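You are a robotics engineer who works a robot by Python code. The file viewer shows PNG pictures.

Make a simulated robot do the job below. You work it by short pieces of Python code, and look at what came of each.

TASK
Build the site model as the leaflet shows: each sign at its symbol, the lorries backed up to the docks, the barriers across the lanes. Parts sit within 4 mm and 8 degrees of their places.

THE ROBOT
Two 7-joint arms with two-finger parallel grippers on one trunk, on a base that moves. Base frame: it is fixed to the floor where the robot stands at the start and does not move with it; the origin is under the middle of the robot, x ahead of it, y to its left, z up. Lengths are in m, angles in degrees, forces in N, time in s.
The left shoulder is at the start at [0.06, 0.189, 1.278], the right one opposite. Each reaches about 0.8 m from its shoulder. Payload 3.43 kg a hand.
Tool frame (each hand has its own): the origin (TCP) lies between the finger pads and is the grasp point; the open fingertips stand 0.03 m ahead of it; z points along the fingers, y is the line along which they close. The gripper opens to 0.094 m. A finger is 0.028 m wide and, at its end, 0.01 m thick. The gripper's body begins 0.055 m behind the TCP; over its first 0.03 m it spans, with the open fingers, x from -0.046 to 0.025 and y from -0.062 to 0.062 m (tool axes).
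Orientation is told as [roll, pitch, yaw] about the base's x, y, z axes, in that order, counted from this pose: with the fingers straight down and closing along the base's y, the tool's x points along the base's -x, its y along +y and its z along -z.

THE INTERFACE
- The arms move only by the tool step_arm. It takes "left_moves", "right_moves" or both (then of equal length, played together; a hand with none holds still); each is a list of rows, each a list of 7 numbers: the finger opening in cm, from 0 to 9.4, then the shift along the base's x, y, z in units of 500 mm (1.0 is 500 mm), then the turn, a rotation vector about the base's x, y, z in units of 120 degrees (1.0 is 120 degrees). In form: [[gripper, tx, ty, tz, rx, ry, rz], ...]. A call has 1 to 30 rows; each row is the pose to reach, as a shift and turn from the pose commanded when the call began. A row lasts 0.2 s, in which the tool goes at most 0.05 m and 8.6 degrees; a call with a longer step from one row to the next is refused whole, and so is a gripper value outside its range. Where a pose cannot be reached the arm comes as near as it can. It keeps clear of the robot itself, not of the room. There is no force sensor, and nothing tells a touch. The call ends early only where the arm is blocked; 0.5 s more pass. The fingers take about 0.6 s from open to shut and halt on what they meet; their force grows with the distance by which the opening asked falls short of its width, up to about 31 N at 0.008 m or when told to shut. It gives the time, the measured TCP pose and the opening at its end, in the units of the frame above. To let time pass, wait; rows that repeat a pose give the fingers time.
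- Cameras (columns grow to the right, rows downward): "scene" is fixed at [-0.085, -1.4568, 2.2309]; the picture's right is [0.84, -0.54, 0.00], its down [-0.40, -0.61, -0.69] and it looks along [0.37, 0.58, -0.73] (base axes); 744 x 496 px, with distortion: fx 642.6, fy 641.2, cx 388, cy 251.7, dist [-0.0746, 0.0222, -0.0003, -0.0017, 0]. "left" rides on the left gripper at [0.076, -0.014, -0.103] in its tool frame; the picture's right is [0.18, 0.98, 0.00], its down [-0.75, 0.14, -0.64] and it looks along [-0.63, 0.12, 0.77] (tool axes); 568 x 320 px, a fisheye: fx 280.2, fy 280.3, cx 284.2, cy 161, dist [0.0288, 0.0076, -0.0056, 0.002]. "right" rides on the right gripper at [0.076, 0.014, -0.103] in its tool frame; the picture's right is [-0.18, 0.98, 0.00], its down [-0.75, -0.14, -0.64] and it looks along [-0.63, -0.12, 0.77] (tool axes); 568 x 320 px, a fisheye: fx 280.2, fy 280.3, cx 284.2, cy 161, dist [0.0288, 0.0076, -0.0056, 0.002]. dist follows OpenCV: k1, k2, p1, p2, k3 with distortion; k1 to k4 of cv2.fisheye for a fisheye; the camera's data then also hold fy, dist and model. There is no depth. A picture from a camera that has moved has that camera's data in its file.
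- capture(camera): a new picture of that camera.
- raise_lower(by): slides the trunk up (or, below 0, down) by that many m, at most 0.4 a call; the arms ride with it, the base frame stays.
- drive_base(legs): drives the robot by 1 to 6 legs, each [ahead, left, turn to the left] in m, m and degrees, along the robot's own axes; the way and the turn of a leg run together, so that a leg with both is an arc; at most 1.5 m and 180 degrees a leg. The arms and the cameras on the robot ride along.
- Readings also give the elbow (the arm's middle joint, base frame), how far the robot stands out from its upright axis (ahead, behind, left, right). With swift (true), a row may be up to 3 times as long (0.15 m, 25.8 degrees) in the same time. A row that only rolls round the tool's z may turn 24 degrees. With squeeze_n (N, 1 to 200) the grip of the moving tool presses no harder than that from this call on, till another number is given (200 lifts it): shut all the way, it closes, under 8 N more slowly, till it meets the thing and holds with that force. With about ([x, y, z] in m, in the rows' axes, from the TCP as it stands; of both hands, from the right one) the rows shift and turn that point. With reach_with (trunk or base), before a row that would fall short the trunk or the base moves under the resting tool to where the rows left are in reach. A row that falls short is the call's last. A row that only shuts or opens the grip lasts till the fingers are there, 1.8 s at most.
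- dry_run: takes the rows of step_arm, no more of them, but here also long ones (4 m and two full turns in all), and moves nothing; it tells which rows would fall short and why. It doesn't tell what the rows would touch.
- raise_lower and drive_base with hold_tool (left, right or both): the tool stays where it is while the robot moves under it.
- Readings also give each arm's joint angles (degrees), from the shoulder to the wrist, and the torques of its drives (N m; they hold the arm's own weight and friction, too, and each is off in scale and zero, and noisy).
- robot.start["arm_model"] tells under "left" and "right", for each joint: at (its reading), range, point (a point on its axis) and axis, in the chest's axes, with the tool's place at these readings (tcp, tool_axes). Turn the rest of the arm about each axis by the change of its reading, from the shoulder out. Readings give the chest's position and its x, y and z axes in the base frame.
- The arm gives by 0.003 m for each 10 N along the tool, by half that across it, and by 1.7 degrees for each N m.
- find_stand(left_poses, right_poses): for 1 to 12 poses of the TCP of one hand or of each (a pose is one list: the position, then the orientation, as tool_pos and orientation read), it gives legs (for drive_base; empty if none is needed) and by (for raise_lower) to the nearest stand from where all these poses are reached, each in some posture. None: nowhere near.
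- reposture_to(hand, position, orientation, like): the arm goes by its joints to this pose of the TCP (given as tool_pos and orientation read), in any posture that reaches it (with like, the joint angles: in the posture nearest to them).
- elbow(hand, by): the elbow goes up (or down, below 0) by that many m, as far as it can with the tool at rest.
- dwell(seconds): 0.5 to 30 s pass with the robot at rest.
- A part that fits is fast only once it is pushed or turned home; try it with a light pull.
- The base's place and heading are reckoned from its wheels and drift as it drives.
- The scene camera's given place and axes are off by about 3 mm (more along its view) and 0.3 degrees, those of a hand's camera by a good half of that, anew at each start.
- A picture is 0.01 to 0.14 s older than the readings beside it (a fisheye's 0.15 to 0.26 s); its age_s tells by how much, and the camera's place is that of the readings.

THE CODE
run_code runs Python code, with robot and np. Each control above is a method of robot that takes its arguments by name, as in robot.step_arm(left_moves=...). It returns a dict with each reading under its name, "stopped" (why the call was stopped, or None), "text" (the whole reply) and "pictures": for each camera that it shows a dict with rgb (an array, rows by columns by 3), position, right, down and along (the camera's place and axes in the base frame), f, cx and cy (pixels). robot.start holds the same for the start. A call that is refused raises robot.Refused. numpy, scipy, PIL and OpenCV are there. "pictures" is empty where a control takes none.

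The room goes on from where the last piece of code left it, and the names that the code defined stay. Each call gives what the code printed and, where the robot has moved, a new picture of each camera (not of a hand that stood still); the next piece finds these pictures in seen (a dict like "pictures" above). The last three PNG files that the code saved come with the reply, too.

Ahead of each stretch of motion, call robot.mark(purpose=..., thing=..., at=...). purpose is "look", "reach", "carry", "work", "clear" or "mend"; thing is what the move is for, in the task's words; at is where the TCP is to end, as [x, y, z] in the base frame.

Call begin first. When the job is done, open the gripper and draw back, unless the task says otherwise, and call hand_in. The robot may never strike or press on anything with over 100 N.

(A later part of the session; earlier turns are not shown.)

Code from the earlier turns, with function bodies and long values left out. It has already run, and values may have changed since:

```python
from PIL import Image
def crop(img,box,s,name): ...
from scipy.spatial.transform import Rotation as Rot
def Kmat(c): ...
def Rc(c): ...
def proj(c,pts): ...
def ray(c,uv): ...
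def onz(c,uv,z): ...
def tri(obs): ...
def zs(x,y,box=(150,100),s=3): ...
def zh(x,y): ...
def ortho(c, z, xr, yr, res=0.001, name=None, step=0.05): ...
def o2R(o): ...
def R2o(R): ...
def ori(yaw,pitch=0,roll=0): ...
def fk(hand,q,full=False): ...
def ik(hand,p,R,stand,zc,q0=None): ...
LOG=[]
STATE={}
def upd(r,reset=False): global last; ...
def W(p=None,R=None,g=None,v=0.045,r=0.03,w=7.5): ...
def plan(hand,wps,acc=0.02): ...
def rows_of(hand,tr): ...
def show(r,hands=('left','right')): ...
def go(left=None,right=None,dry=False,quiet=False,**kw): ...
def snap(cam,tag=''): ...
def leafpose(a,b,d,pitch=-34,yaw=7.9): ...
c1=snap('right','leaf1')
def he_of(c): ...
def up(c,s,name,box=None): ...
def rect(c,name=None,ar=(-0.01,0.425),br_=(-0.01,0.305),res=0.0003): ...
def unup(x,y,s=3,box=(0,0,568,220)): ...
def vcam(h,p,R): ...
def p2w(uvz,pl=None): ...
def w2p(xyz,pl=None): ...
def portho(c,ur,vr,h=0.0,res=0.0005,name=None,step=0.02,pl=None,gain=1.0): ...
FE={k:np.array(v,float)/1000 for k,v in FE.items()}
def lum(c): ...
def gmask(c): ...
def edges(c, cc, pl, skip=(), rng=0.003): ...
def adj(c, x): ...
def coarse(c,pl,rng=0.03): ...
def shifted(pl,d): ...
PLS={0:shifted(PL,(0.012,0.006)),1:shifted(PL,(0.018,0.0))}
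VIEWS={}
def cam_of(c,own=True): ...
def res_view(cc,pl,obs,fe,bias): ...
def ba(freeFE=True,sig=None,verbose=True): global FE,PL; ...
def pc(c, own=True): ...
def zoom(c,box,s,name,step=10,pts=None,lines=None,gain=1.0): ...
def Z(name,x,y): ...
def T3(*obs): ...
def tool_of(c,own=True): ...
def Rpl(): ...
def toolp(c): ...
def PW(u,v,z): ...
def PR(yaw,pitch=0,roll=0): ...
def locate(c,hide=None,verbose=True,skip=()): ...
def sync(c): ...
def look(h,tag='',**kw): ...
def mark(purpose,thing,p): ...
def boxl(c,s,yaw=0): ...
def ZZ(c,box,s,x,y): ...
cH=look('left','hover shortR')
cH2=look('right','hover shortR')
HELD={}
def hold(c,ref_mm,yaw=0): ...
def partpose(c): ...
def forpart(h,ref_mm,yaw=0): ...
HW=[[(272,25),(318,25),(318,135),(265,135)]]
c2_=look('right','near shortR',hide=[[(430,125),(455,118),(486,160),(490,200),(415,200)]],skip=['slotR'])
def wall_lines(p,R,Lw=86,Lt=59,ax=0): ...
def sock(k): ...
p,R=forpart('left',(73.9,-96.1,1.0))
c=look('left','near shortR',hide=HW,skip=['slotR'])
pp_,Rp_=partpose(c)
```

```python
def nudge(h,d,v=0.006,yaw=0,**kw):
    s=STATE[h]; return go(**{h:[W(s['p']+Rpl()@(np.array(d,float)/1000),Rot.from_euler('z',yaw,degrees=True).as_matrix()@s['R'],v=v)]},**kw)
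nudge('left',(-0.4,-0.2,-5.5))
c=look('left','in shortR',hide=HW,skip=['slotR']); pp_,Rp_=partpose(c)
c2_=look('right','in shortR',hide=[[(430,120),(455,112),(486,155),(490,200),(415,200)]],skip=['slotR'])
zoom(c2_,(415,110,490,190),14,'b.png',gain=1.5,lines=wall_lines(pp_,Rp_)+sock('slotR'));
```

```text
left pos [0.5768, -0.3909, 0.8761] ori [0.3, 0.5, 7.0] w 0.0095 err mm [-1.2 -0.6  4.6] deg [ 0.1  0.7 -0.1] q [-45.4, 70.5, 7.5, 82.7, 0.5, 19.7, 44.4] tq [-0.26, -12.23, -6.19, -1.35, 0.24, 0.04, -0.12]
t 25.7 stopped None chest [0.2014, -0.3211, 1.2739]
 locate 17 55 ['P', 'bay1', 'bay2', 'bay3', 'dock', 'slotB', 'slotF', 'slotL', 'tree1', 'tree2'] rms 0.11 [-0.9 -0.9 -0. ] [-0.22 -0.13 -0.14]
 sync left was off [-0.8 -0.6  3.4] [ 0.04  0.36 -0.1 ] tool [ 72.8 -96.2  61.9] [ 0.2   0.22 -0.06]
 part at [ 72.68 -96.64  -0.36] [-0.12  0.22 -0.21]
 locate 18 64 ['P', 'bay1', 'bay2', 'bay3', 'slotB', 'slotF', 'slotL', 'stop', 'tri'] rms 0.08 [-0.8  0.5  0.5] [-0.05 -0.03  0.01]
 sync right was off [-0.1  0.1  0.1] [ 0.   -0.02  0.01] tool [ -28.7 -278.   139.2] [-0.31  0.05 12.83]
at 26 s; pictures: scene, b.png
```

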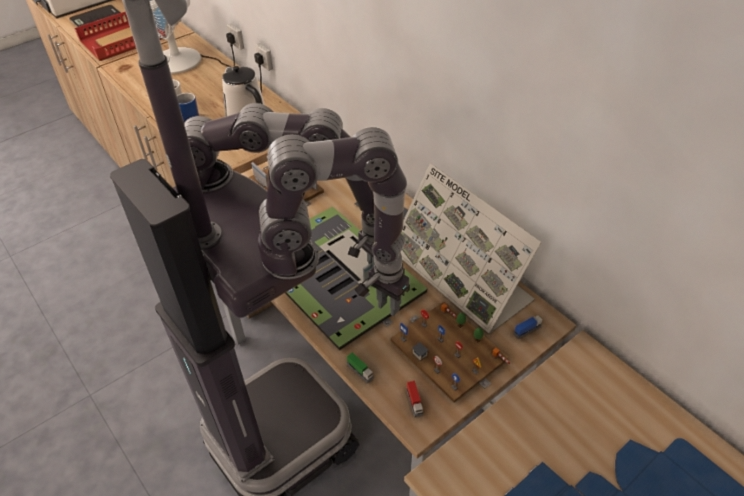

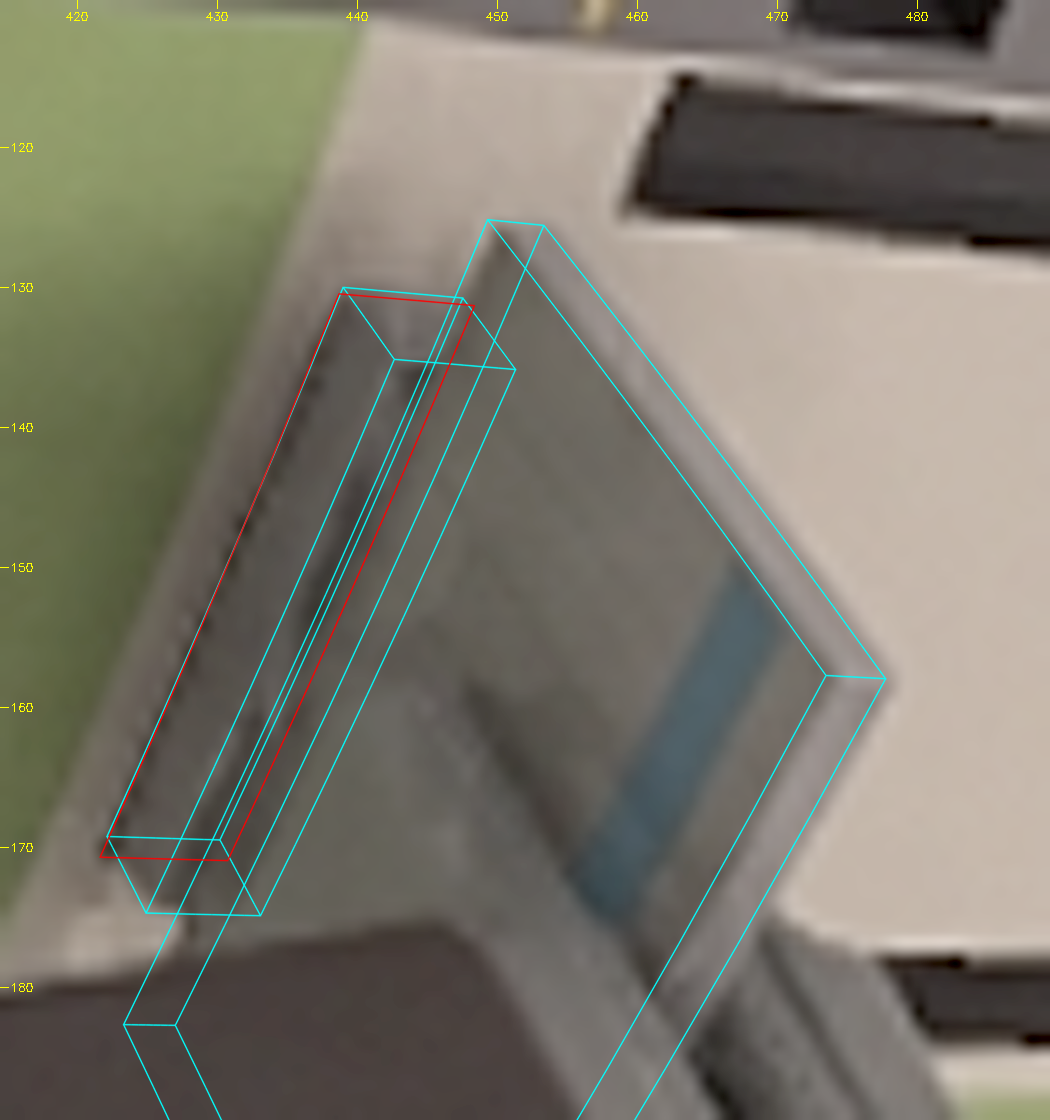

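```python
mark('mend','side wall',PW(74,-96,52))
nudge('left',(0.9,0.3,2.0))
c=look('left','in shortR',hide=HW,skip=['slotR']); pp_,Rp_=partpose(c)
```

```text
left pos [0.5768, -0.3906, 0.8761] ori [0.2, 0.5, 7.1] w 0.0095 err mm [-1.3 -0.1 -0.8] deg [-0.   0.3  0.1] q [-45.3, 70.4, 7.6, 83.0, 0.8, 19.4, 44.1] tq [0.3, -15.29, -7.51, -1.67, 0.0, 0.03, -0.12]
t 26.1 stopped None chest [0.2015, -0.3215, 1.2737]
 locate 19 55 ['P', 'bay1', 'bay2', 'bay3', 'dock', 'slotB', 'slotF', 'slotL', 'tree1', 'tree2'] rms 0.10 [-1.4 -0.7  0.1] [-0.12 -0.12  0.07]
 sync left was off [-0.8 -0.4 -2.1] [ 0.02  0.14 -0.04] tool [ 72.9 -96.2  61.8] [ 0.22  0.36 -0.11]
 part at [ 72.61 -96.7   -0.43] [-0.11  0.36 -0.26]
at 26 s; pictures: scene
```

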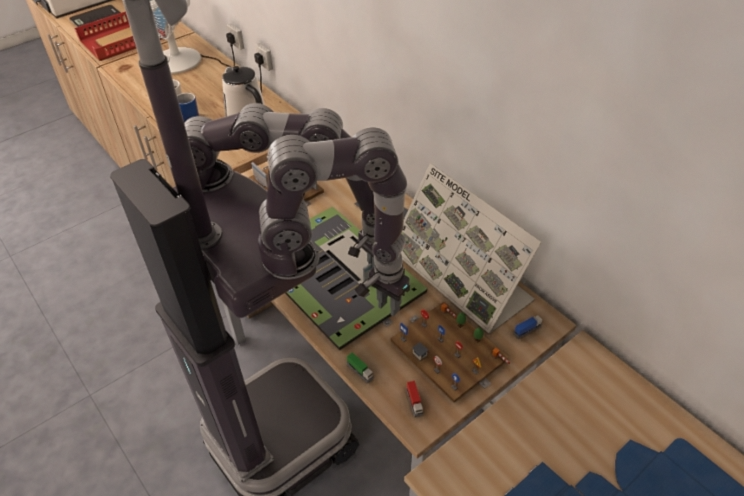

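```python
nudge('left',(1.2,0.1,0.4))
c=look('left','in shortR',hide=HW,skip=['slotR']); pp_,Rp_=partpose(c)
```

```text
left pos [0.5766, -0.3897, 0.8756] ori [0.2, 0.3, 6.9] w 0.0095 err mm [-1.9  1.1  0.4] deg [-0.  -0.1 -0.1] q [-45.3, 70.5, 7.6, 82.9, 0.3, 19.4, 44.4] tq [0.51, -15.49, -7.47, -1.91, 0.0, -0.03, -0.03]
t 26.6 stopped None chest [0.2016, -0.3215, 1.2737]
 locate 20 55 ['P', 'bay1', 'bay2', 'bay3', 'dock', 'slotB', 'slotF', 'slotL', 'tree1', 'tree2'] rms 0.10 [-1.7 -1.4 -0. ] [-0.02 -0.05 -0.18]
 sync left was off [-1.2  0.5 -0.3] [-0.08 -0.08  0.07] tool [ 72.9 -95.7  61.9] [ 0.14  0.28 -0.03]
 part at [ 72.73 -96.22  -0.37] [-0.19  0.28 -0.18]
at 27 s; pictures: scene
```

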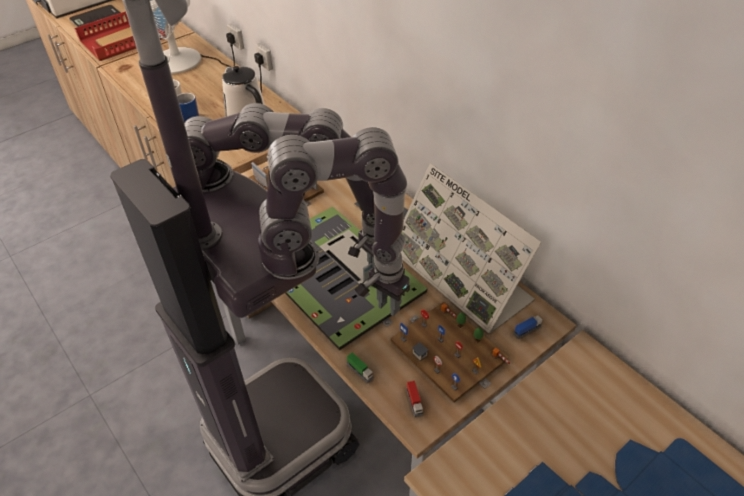

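```python
c2_=look('right','in shortR',hide=[[(430,120),(455,112),(486,155),(490,200),(415,200)]],skip=['slotR'])
a=zoom(c2_,(415,120,460,185),16,None,gain=1.8); b=zoom(LOG[15],(415,120,460,185),16,None,gain=1.8); 
Image.fromarray(np.hstack([a,b])).save('a.png')
a=zoom(c,(270,30,305,95),16,None,gain=1.8); b=zoom(LOG[16],(270,30,305,95),16,None,gain=1.8); d=zoom(LOG[14],(270,30,305,95),16,None,gain=1.8)
Image.fromarray(np.hstack([a,b,d])).save('b.png')
for i in (12,14,16,17,19,20):
    cc=LOG[i]; rd=cc['rd']; p_,R_=tool_of(cc); pr,Rr=tool_of(cc,False)
    q=rd['left_joint angles']; pf,Rf=fk('left',q); A_=np.array(rd['chest axes']).T
    print(i,np.round(w2p(p_)[0]*1000,1),np.round(w2p(pr)[0]*1000,1),np.round(w2p(rd['left_tool_pos'])[0]*1000,1),np.round(w2p(A_@pf+rd['chest position'])[0]*1000,1),rd['left_joint torques'])
```

```text
locate 21 64 ['P', 'bay1', 'bay2', 'bay3', 'slotB', 'slotF', 'slotL', 'stop', 'tri'] rms 0.08 [-0.7  0.4  0.6] [-0.04 -0.04  0.01]
 sync right was off [ 0.1 -0.2 -0.1] [-0.    0.01 -0.01] tool [ -28.7 -278.2  139.1] [-0.31  0.05 12.82]
12 [ 74.9 -98.7  74.1] [ 74.6 -98.6  73.8] [ 74.9 -99.4  73.9] [ 74.1 -97.8  75.2] [0.32, -16.72, -8.55, -1.94, 0.09, -0.02, -0.16]
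14 [ 75.1 -96.   63.9] [ 74.5 -93.6  65.2] [ 74.4 -94.6  65.4] [ 74.  -94.4  66.7] [-0.1, -16.63, -8.47, -2.63, 0.06, 0.05, -0.05]
16 [ 74.1 -95.4  64. ] [ 72.3 -93.5  66. ] [ 72.3 -95.   65.5] [ 71.5 -94.1  66.4] [0.08, -16.1, -8.57, -2.56, 0.2, 0.09, -0.16]
17 [ 72.8 -96.2  61.9] [ 72.9 -94.9  62.1] [ 72.4 -96.1  63.1] [ 72.1 -95.   64.5] [-0.26, -12.23, -6.19, -1.35, 0.24, 0.04, -0.12]
19 [ 72.9 -96.2  61.8] [ 72.9 -94.6  62.2] [ 72.5 -95.8  63.1] [ 71.4 -94.   63.9] [0.3, -15.29, -7.51, -1.67, 0.0, 0.03, -0.12]
20 [ 72.9 -95.7  61.9] [ 73.6 -93.7  62.7] [ 72.4 -94.8  62.6] [ 72.  -93.7  63.3] [0.51, -15.49, -7.47, -1.91, 0.0, -0.03, -0.03]
at 27 s; pictures: a.png, b.png
```

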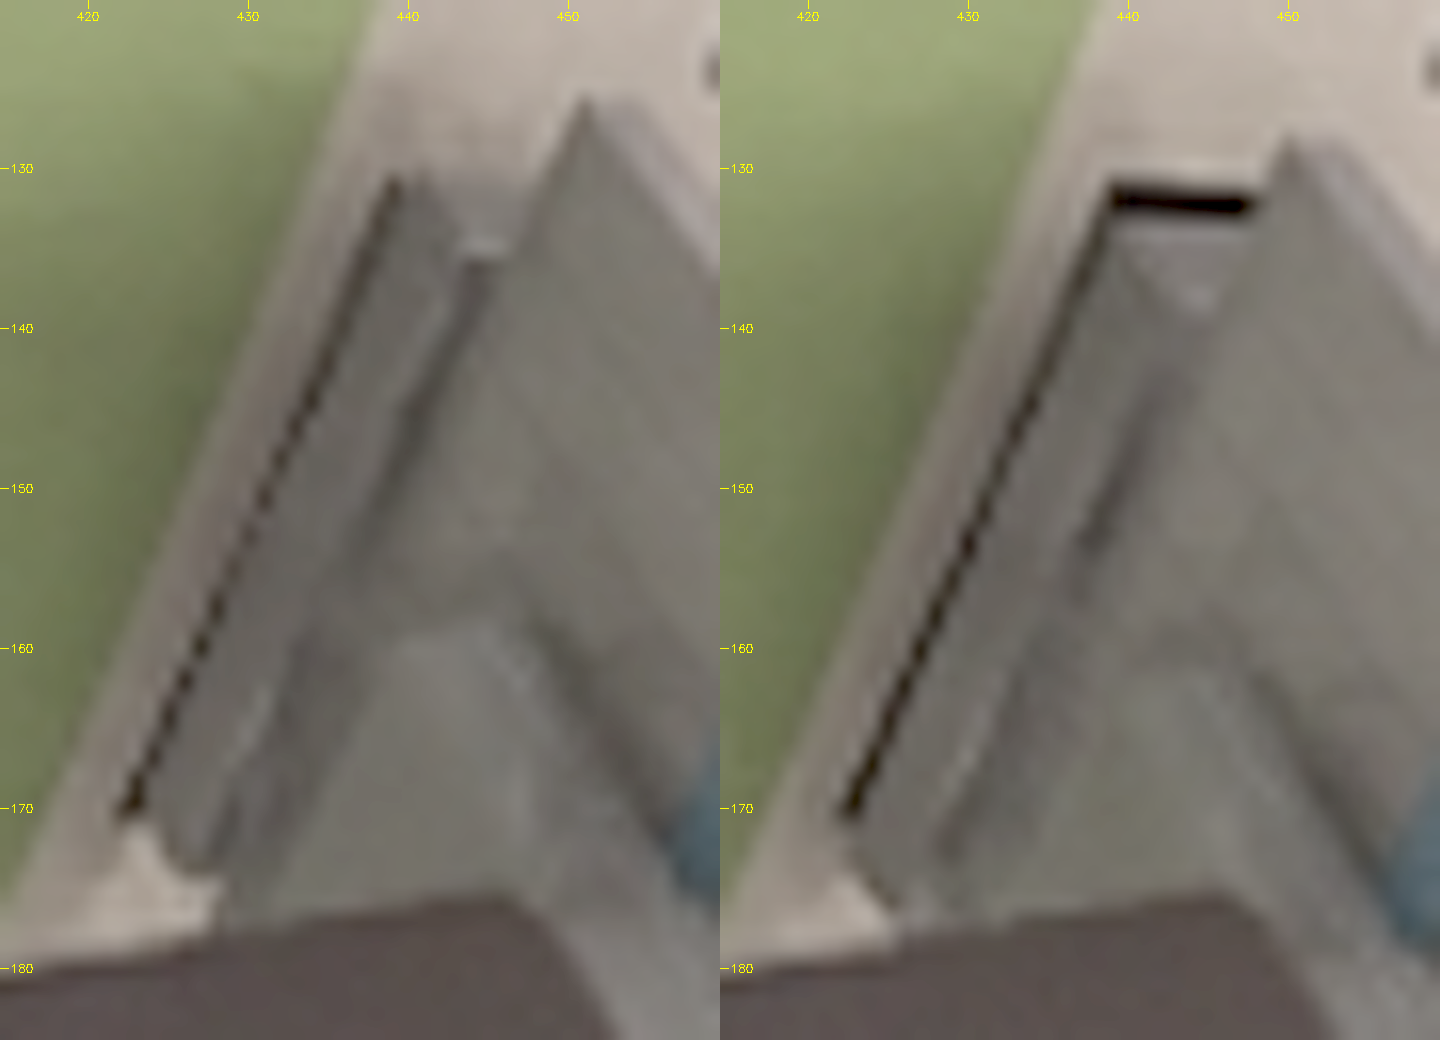

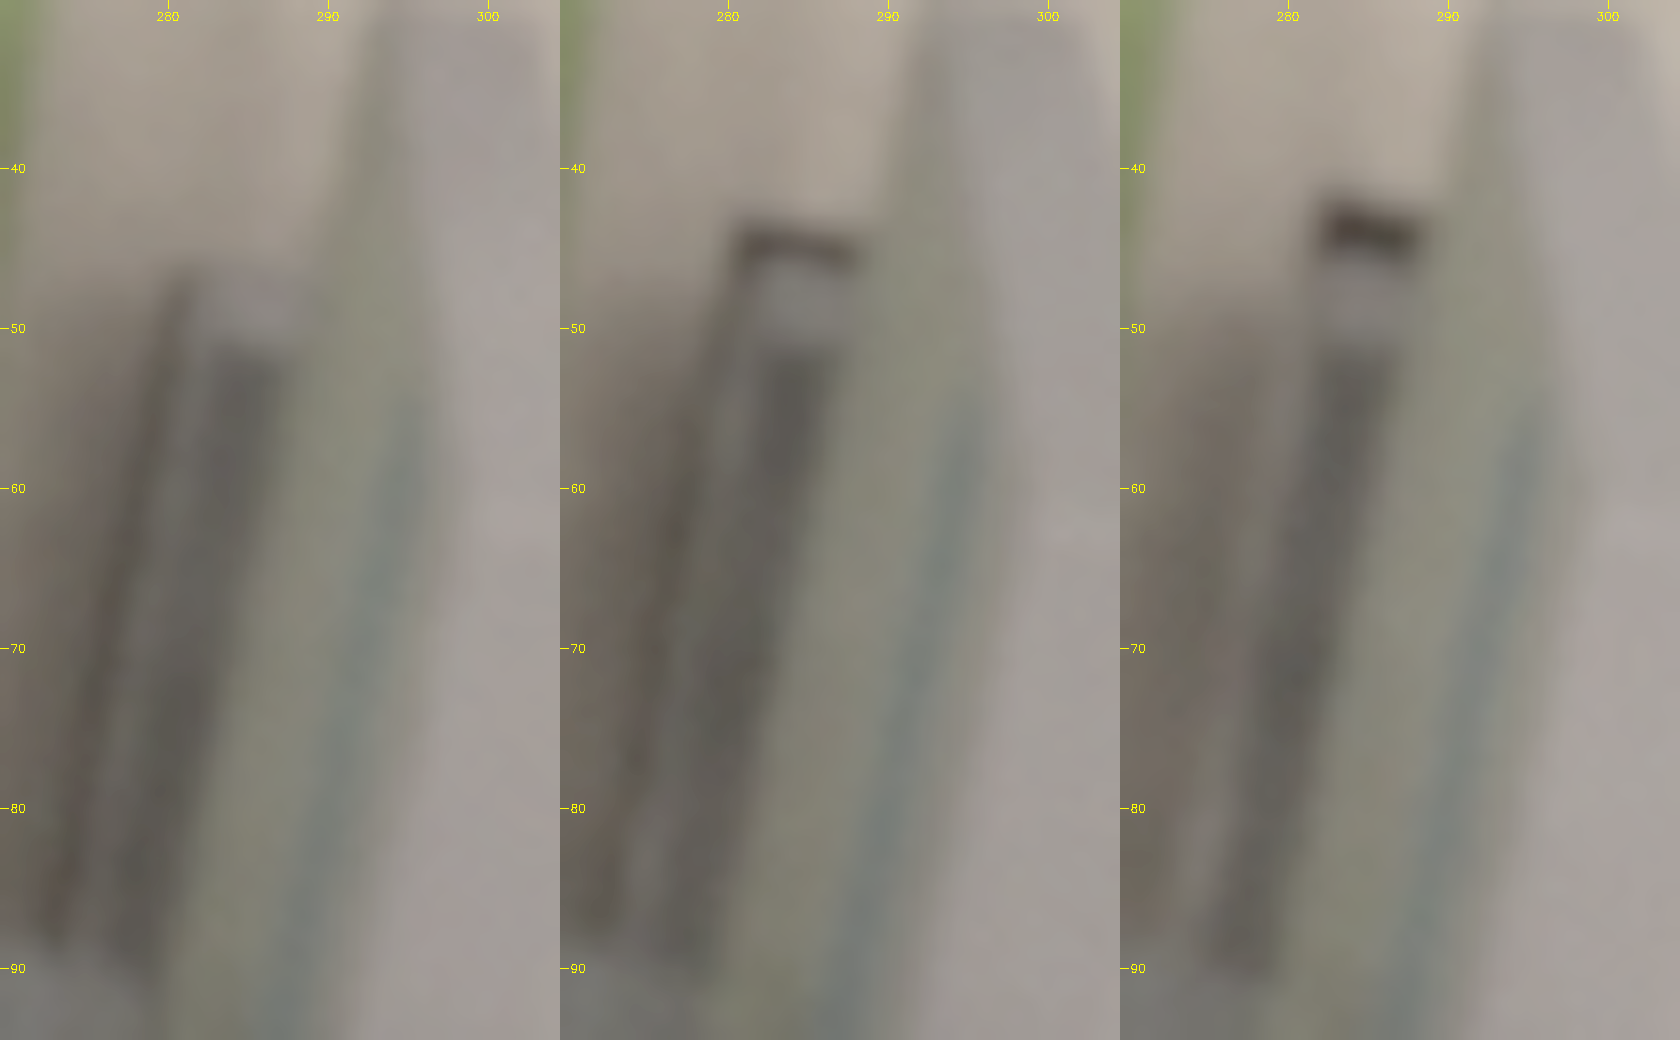

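```python
nudge('left',(1.3,0.0,0.0))
c=look('left','in shortR',hide=HW,skip=['slotR']); pp_,Rp_=partpose(c)
```

```text
left pos [0.5794, -0.3892, 0.8744] ori [0.3, 0.5, 7.2] w 0.0095 err mm [ 0.9  1.1 -0.5] deg [0.1 0.2 0.1] q [-45.1, 70.8, 7.5, 82.5, 0.5, 19.7, 44.2] tq [0.82, -15.72, -8.78, -2.7, 0.02, 0.02, -0.11]
t 27.1 stopped None chest [0.2017, -0.3216, 1.2737]
 locate 22 54 ['P', 'bay1', 'bay2', 'bay3', 'dock', 'slotB', 'slotF', 'slotL', 'tree1', 'tree2'] rms 0.11 [-1.6 -2.6 -1.2] [-0.21 -0.19  0.05]
 sync left was off [-0.5  0.  -0.5] [ 0.04 -0.08 -0.09] tool [ 73.7 -95.7  61.4] [ 0.19  0.19 -0.12]
 part at [ 73.57 -96.14  -0.87] [-0.14  0.2  -0.27]
at 27 s; pictures: scene
```

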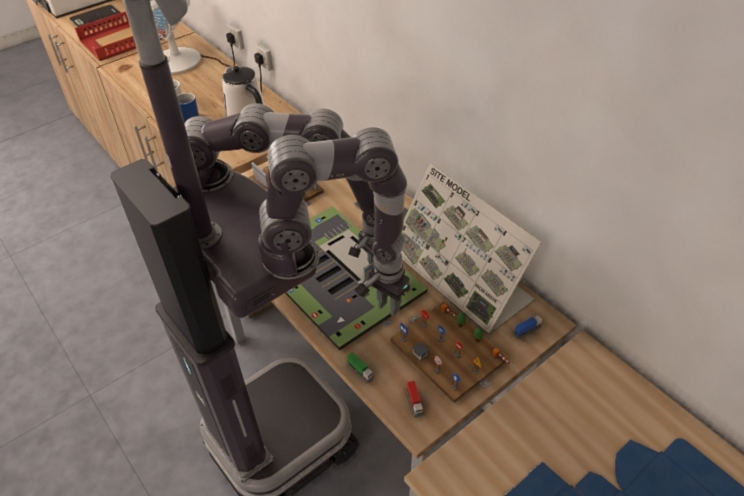

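```python
mark('carry','side wall',PW(74,-96,52))
s=STATE['left']; go(left=[W(s['p']+Rpl()@[0,0,-0.002],v=0.004,r=0.001),W(s['p']+Rpl()@[-0.001,-0.0003,-0.0115],v=0.006)])
c=look('left','seat shortR',hide=HW,skip=['slotR']); pp_,Rp_=partpose(c)
c2_=look('right','seat shortR',hide=[[(430,115),(455,108),(486,150),(490,200),(415,200)]],skip=['slotR'])
zoom(c2_,(415,110,490,190),14,'b.png',gain=1.5,lines=wall_lines(pp_,Rp_)+sock('slotR'));
```

```text
left pos [0.5779, -0.3897, 0.8667] ori [0.4, 0.3, 7.1] w 0.0095 err mm [0.9 1.1 3.8] deg [0.2 0.1 0.1] q [-45.3, 72.1, 7.6, 81.4, -0.2, 19.1, 45.0] tq [0.1, -13.51, -6.43, -2.78, 0.03, -0.26, -0.12]
t 27.9 stopped None chest [0.2015, -0.3214, 1.2739]
 locate 23 54 ['P', 'bay1', 'bay2', 'bay3', 'slotB', 'slotF', 'slotL', 'tree1', 'tree2'] rms 0.10 [-0.8  2.7 -1.8] [ 0.17 -0.09 -0.07]
 sync left was off [1.9 0.2 5.4] [-0.01  0.03  0.12] tool [ 74.6 -95.7  55.2] [0.18 0.22 0.  ]
 part at [ 74.43 -96.23  -7.  ] [-0.15  0.22 -0.15]
 locate 24 64 ['P', 'bay1', 'bay2', 'bay3', 'slotB', 'slotF', 'slotL', 'stop', 'tri'] rms 0.08 [-0.8  0.3  0.6] [-0.04 -0.03  0.01]
 sync right was off [-0.1 -0.   0.1] [0.   0.   0.01] tool [ -28.8 -278.2  139.1] [-0.31  0.06 12.83]
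at 28 s; pictures: scene, left, b.png
```

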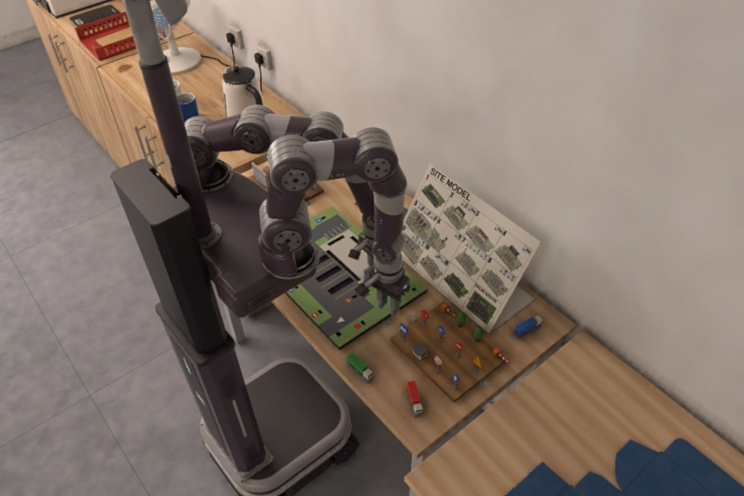

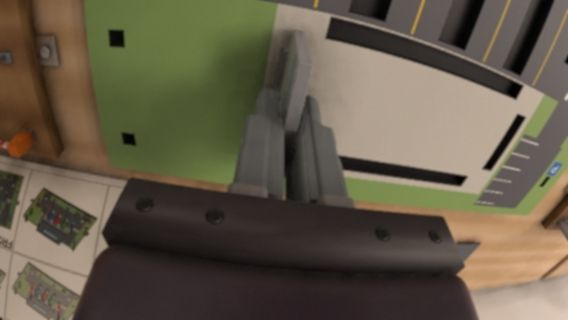

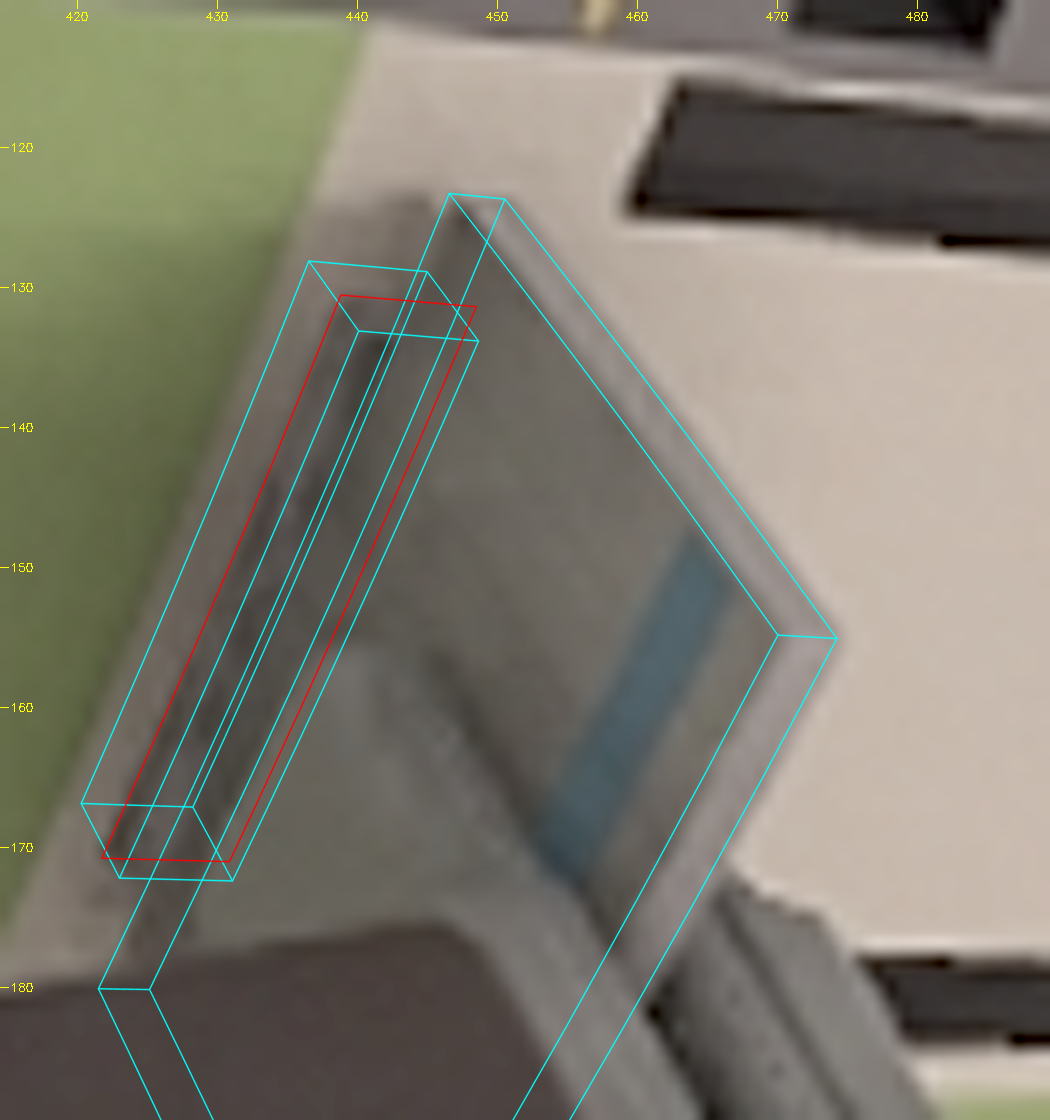

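```python
mark('work','side wall',PW(74,-96,52))
nudge('left',(0,0,-4),v=0.004)
c=look('left','seat shortR',hide=HW,skip=['slotR']); pp_,Rp_=partpose(c)
c2_=look('right','seat shortR',hide=[[(430,115),(455,108),(486,150),(490,200),(415,200)]],skip=['slotR'])
zoom(c2_,(415,110,490,190),14,'b.png',gain=1.5,lines=wall_lines(pp_,Rp_)+sock('slotR'));
```

```text
left pos [0.5778, -0.39, 0.8666] ori [0.3, 0.0, 7.1] w 0.0095 err mm [-1.1  0.3  2.3] deg [ 0.1 -0.2  0. ] q [-45.4, 72.2, 7.6, 81.2, -0.5, 19.1, 45.4] tq [-0.04, -10.34, -5.07, -1.52, 0.25, -0.15, -0.13]
t 28.3 stopped None chest [0.2005, -0.3193, 1.2731]
 locate 25 54 ['P', 'bay1', 'bay2', 'bay3', 'slotB', 'slotF', 'slotL', 'tree1', 'tree2'] rms 0.10 [-1.2 -1.7  1.2] [-0.06 -0.19 -0.02]
 sync left was off [-0.4 -0.1  0.9] [ 0.06 -0.35 -0.01] tool [ 74.2 -95.9  52.1] [ 0.23 -0.13 -0.01]
 part at [ 74.41 -96.31 -10.15] [-0.1  -0.12 -0.16]
 locate 26 64 ['P', 'bay1', 'bay2', 'bay3', 'slotB', 'slotF', 'slotL', 'stop', 'tri'] rms 0.09 [-1.2 -0.2  0.4] [ 0.04  0.04 -0.  ]
 sync right was off [-0.2  0.3  0.1] [-0.03 -0.02 -0.01] tool [ -29.  -277.9  139.2] [-0.34  0.04 12.82]
at 28 s; pictures: scene, b.png
```

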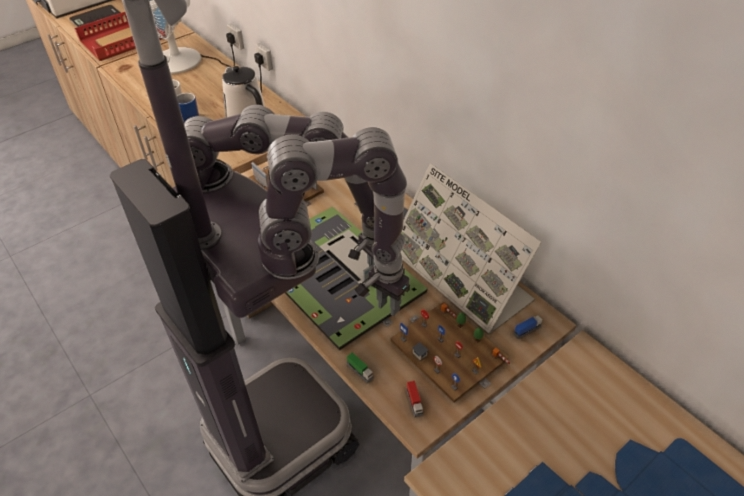

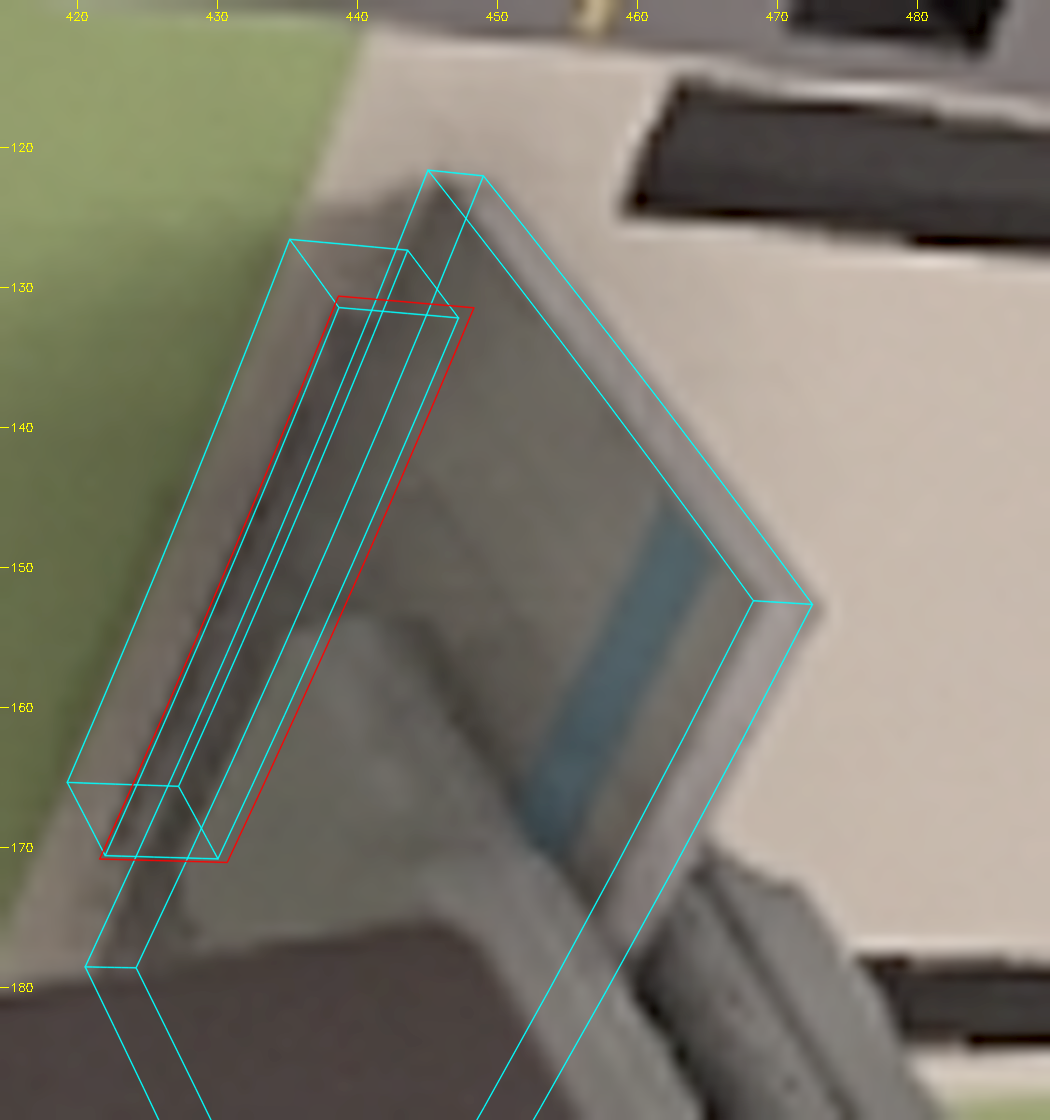

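```python
nudge('left',(0,0,8.0),v=0.006)
c=look('left','pull shortR',hide=HW,skip=['slotR']); pp_,Rp_=partpose(c)
```

```text
left pos [0.5778, -0.389, 0.8692] ori [0.0, 0.3, 7.2] w 0.0095 err mm [-0.7  1.5 -3.9] deg [-0.3  0.4  0.1] q [-45.1, 71.4, 7.9, 82.1, 0.5, 18.7, 44.1] tq [0.93, -16.02, -7.34, -1.62, -0.06, 0.43, -0.12]
t 29.0 stopped None chest [0.2024, -0.3213, 1.2725]
 locate 27 54 ['P', 'bay1', 'bay2', 'bay3', 'slotB', 'slotF', 'slotL', 'tree1', 'tree2'] rms 0.10 [-2.4 -3.3  2.9] [-0.16 -0.05  0.03]
 sync left was off [ 0.2 -0.  -7.8] [-0.14  0.18 -0.08] tool [ 74.4 -95.9  52.3] [ 0.09  0.05 -0.09]
 part at [ 74.42 -96.5   -9.93] [-0.24  0.06 -0.24]
at 29 s; pictures: scene
```

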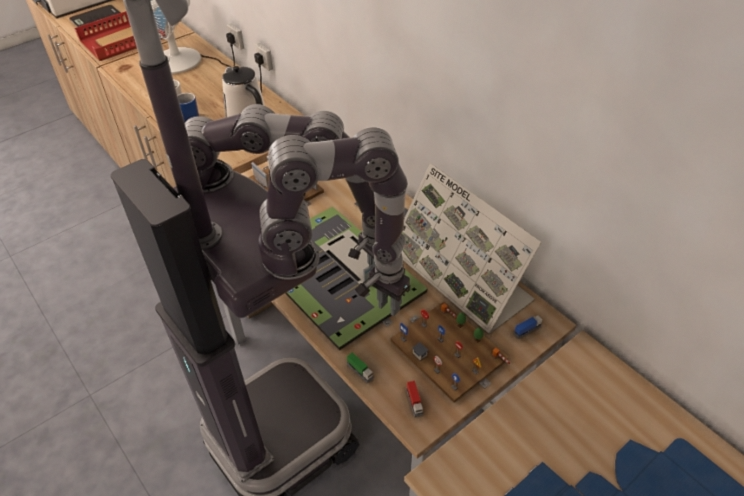

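```python
nudge('left',(0,0,2.0),v=0.006)
c=look('left','pull shortR',hide=HW,skip=['slotR']); pp_,Rp_=partpose(c)
```

```text
left pos [0.5775, -0.3894, 0.8692] ori [0.2, 0.2, 7.1] w 0.0095 err mm [-1.2  1.1  1.9] deg [0.1 0.2 0.1] q [-45.3, 71.2, 7.9, 82.2, 0.1, 18.8, 44.6] tq [-0.11, -15.89, -7.57, -1.37, 0.0, 0.34, -0.08]
t 29.6 stopped None chest [0.2021, -0.3211, 1.2726]
 locate 28 52 ['P', 'bay1', 'bay2', 'bay3', 'slotB', 'slotF', 'slotL', 'tree1', 'tree2'] rms 0.09 [-1.5 -1.5  2.2] [-0.03 -0.04 -0.04]
 sync left was off [-0.6  0.6  0.7] [-0.02  0.03  0.07] tool [ 73.8 -95.3  55. ] [ 0.07  0.09 -0.02]
 part at [ 73.77 -95.88  -7.2 ] [-0.26  0.09 -0.17]
at 30 s; pictures: scene
```

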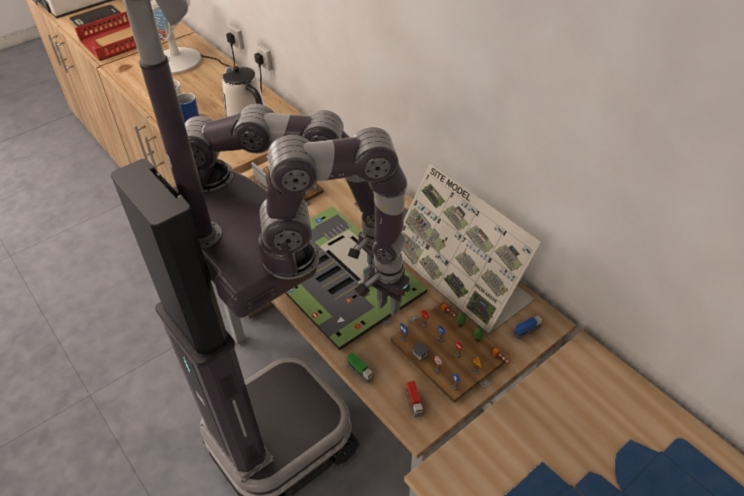

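```python
for i in range(22,29): print(i,LOG[i]['cam'],LOG[i]['age_s'],LOG[i]['rd']['t'])
r=robot.capture(camera='left'); print(r['text'],r['taken'])
c=look('left','rest',hide=HW,skip=['slotR']); pp_,Rp_=partpose(c); print(c['age_s'])
c2_=look('right','rest',hide=[[(430,115),(455,108),(486,150),(490,200),(415,200)]],skip=['slotR'])
Image.fromarray(np.hstack([zoom(x,(430,110,485,170),10,None,gain=1.5) for x in (LOG[24],LOG[26],c2_)])).save('a.png')
```

```text
22 left 0.211 27.1
23 left 0.213 27.9
24 right 0.202 27.9
25 left 0.213 28.3
26 right 0.203 28.3
27 left 0.214 29.0
28 left 0.232 29.6
taken 
 locate 29 53 ['P', 'bay1', 'bay2', 'bay3', 'slotB', 'slotF', 'slotL', 'tree1', 'tree2'] rms 0.09 [-1.4 -1.5  2.2] [-0.03 -0.04 -0.04]
 sync left was off [ 0.  0. -0.] [-0.  0. -0.] tool [ 73.8 -95.3  55. ] [ 0.07  0.09 -0.02]
 part at [ 73.77 -95.87  -7.21] [-0.26  0.09 -0.17]
0.232
 locate 30 64 ['P', 'bay1', 'bay2', 'bay3', 'slotB', 'slotF', 'slotL', 'stop', 'tri'] rms 0.07 [-1.1 -0.1 -1.2] [ 0.01 -0.05 -0.01]
 sync right was off [ 0.4 -0.6 -0.2] [0.07 0.02 0.  ] tool [ -28.6 -278.5  139.1] [-0.27  0.05 12.82]
at 30 s; pictures: a.png
```

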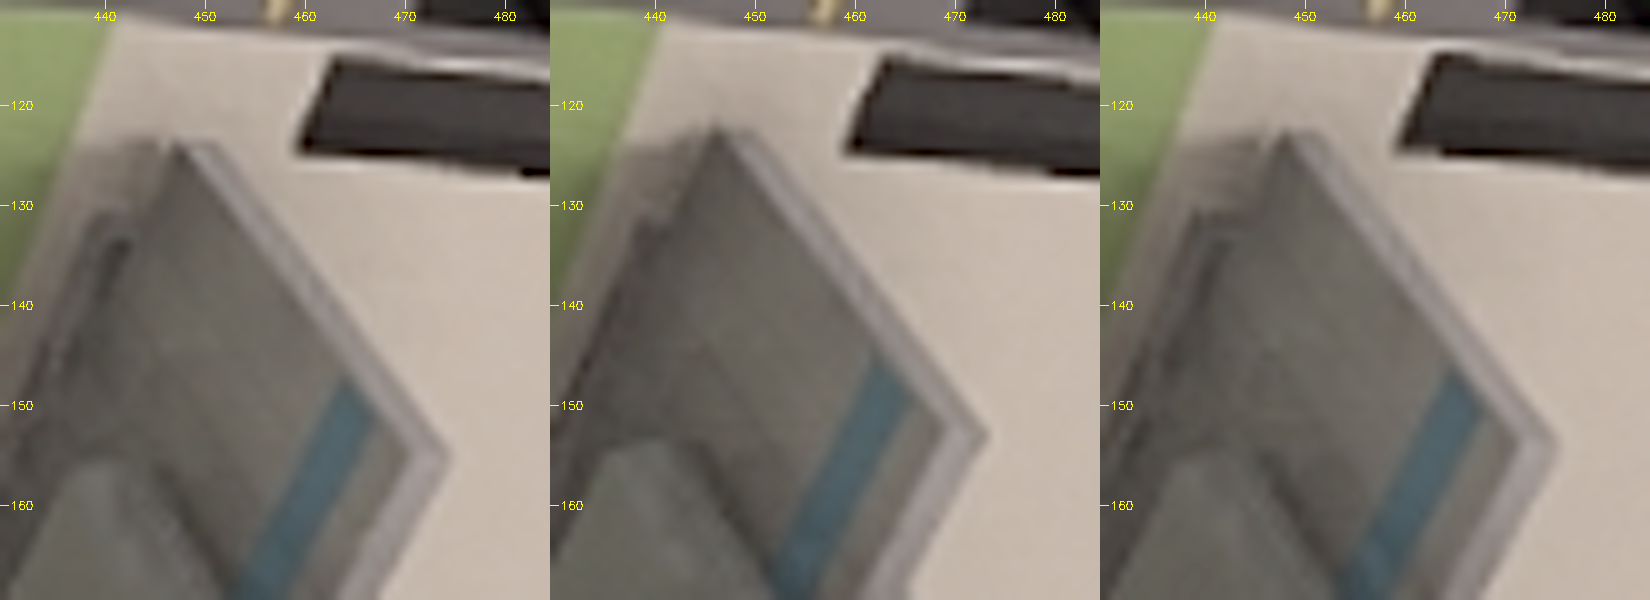

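```python
def look(h,tag='',wait=True,**kw):
    if wait:
        r=robot.dwell(seconds=0.5); upd(r)
    c=snap(h,tag); locate(c,**kw); sync(c); print('  read',np.round(w2p(last[h+'_tool_pos'])[0]*1000,1),'tq',last[h+'_joint torques'],'w',last[h+'_width']); return c
mark('work','side wall',PW(74,-96,52))
s=STATE['left']
go(left=[W(s['p']+[0,0,0.0045],v=0.008,r=0),W(s['p']+[0,0,-0.0125],v=0.006)])
c=look('left','press shortR',hide=HW,skip=['slotR']); pp_,Rp_=partpose(c)
nudge('left',(0,0,11.0),v=0.006)
c=look('left','pull shortR',hide=HW,skip=['slotR']); pp_,Rp_=partpose(c)
c2_=look('right','rest',wait=False,hide=[[(430,115),(455,108),(486,150),(490,200),(415,200)]],skip=['slotR'])
zoom(c2_,(415,110,490,190),14,'b.png',gain=1.5,lines=wall_lines(pp_,Rp_)+sock('slotR'));
```

```text
left pos [0.5787, -0.3895, 0.8671] ori [0.2, 0.1, 7.1] w 0.0095 err mm [ 0.7  0.4 11.5] deg [0.1 0.  0. ] q [-45.3, 72.4, 7.7, 80.8, -0.3, 19.2, 45.1] tq [0.52, -6.67, -2.03, -0.61, 0.19, -0.3, -0.13]
t 30.5 stopped None chest [0.1993, -0.3211, 1.2736]
 locate 31 54 ['P', 'bay1', 'bay2', 'bay3', 'slotB', 'slotF', 'slotL', 'tree1', 'tree2'] rms 0.09 [-0.8 -1.3 -0.2] [-0.05 -0.15 -0.07]
 sync left was off [ 0.5 -1.1  9.4] [ 0.11 -0.25  0.01] tool [ 74.2 -96.4  51.9] [ 0.18 -0.16 -0.01]
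  read [ 74.5 -95.   54.1] tq [-0.03, -7.44, -2.91, -0.61, 0.25, -0.32, -0.2] w 0.0095
 part at [ 74.5  -96.86 -10.31] [-0.15 -0.16 -0.16]
left pos [0.5772, -0.3896, 0.8683] ori [0.1, 0.2, 7.1] w 0.0095 err mm [-1.4  1.4 -7.7] deg [-0.1  0.3  0. ] q [-45.3, 71.3, 8.1, 81.9, 0.0, 18.7, 44.8] tq [-0.22, -15.89, -7.18, -1.18, 0.05, 0.58, -0.09]
t 31.9 stopped None chest [0.2015, -0.3217, 1.2738]
 locate 32 54 ['P', 'bay1', 'bay2', 'bay3', 'slotB', 'slotF', 'slotL', 'tree1', 'tree2'] rms 0.09 [-1.8 -2.3  1.4] [-0.08 -0.11 -0.07]
 sync left was off [-0.7  0.6 -8.9] [-0.08  0.12 -0.02] tool [ 73.5 -95.7  54. ] [ 0.1  -0.04 -0.02]
  read [ 73.  -94.8  55.3] tq [0.06, -15.38, -7.19, -1.03, 0.14, 0.61, -0.08] w 0.0095
 part at [ 73.7  -96.33  -8.19] [-0.23 -0.04 -0.18]
 locate 33 64 ['P', 'bay1', 'bay2', 'bay3', 'slotB', 'slotF', 'slotL', 'stop', 'tri'] rms 0.07 [-1.  0. -1.] [ 0.   -0.05 -0.01]
 sync right was off [ 0.2 -0.  -0. ] [ 0.01  0.   -0.01] tool [ -28.4 -278.5  139. ] [-0.26  0.05 12.82]
  read [ -28.1 -277.6  137.9] tq [0.0, -7.11, -5.2, -0.74, -0.22, 0.14, -0.14] w 0.0301
at 32 s; pictures: scene, b.png
```

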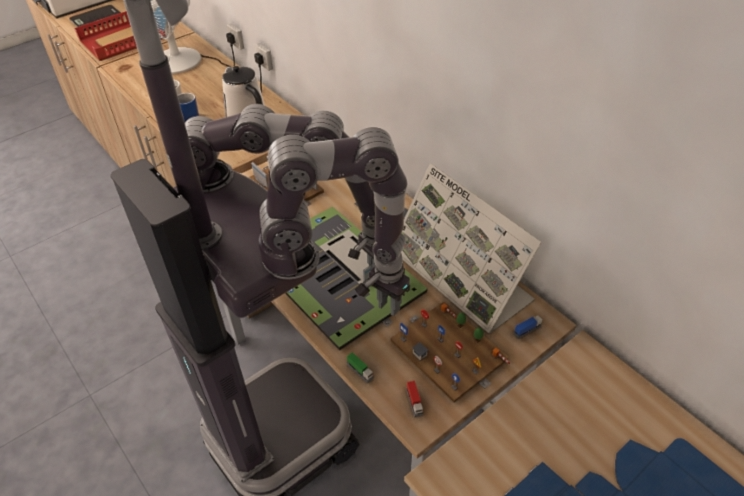

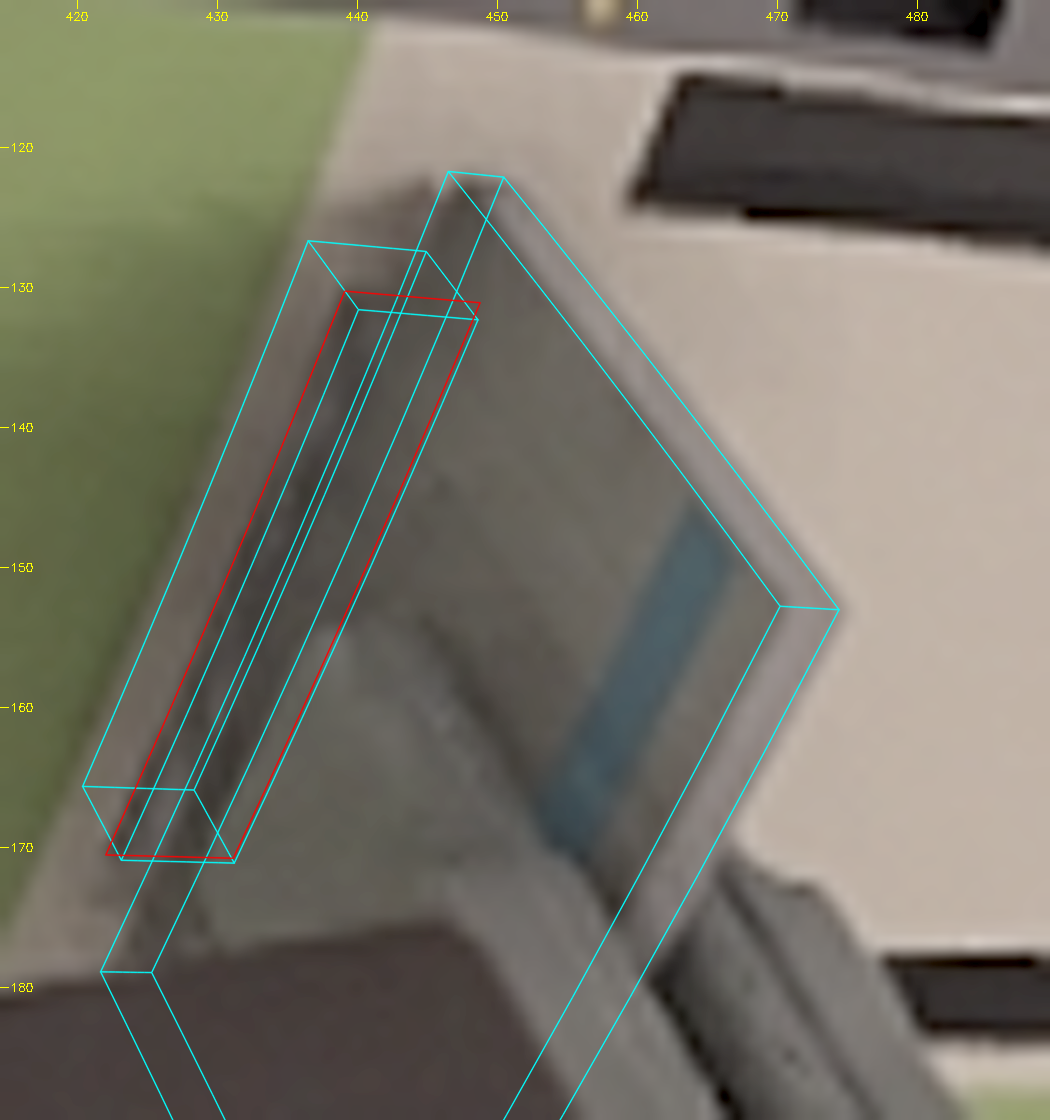

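```python
nudge('left',(0.8,0,-3.5),v=0.006,quiet=True)
mark('clear','side wall',PW(74,-96,105))
s=STATE['left']
go(left=[W(g=2.6)],quiet=True)
go(left=[W(PW(74,-96,105),PR(0),g=2.8,v=0.03,r=0.015),W(PW(74,20,125),PR(-20))])
c=look('left','way',wait=False); cR=look('right','wallR',wait=False,skip=['slotR'],hide=[[(430,115),(455,108),(486,150),(490,200),(415,200)]])
zoom(c,(0,0,568,240),3,'a.png',50,gain=1.3)
rect(c1,'b.png',ar=(0.1,0.31),br_=(0.17,0.275),res=0.00013)
zoom(cR,(415,110,490,190),14,'c.png',gain=1.5,lines=wall_lines(np.array([73.9,-96.1,-10]),np.eye(3))+sock('slotR'));
```

```text
left pos [0.5617, -0.2736, 0.9399] ori [-0.3, 0.3, -12.7] w 0.0282 err mm [-2.3  1.9  1.9] deg [-0.2  0.4  0.2] q [-31.9, 50.6, 15.5, 104.9, 1.4, 9.1, 10.0] tq [-0.36, -13.41, -7.94, -2.25, 0.16, 0.07, -0.15]
t 35.7 stopped None chest [0.2024, -0.3203, 1.2725]
 locate 34 38 ['P', 'bay3', 'slotB', 'slotF', 'slotL', 'tree1', 'tree2'] rms 0.18 [-6.7 -0.9  1.6] [-0.03  0.18 -0.44]
 sync left was off [-1.7 -1.8  0.1] [-0.31  0.19  0.55] tool [ 72.3  18.2 125.1] [ -0.36   0.08 -19.45]
  read [ 71.9  22.2 126.9] tq [-0.36, -13.41, -7.94, -2.25, 0.16, 0.07, -0.15] w 0.0282
 locate 35 65 ['P', 'arrow', 'bay1', 'bay2', 'bay3', 'slotB', 'slotF', 'slotL', 'stop', 'tri'] rms 0.08 [-0.8 -0.1 -1.1] [ 0.   -0.03 -0.02]
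 sync right was off [-0.3  0.4  0. ] [ 0.   -0.01  0.02] tool [ -28.7 -278.2  139.1] [-0.26  0.04 12.84]
  read [ -28.2 -277.5  137.9] tq [-0.34, -6.32, -5.68, -0.48, -0.22, 0.1, -0.12] w 0.0301
at 36 s; pictures: scene, left, a.png, b.png, c.png
```

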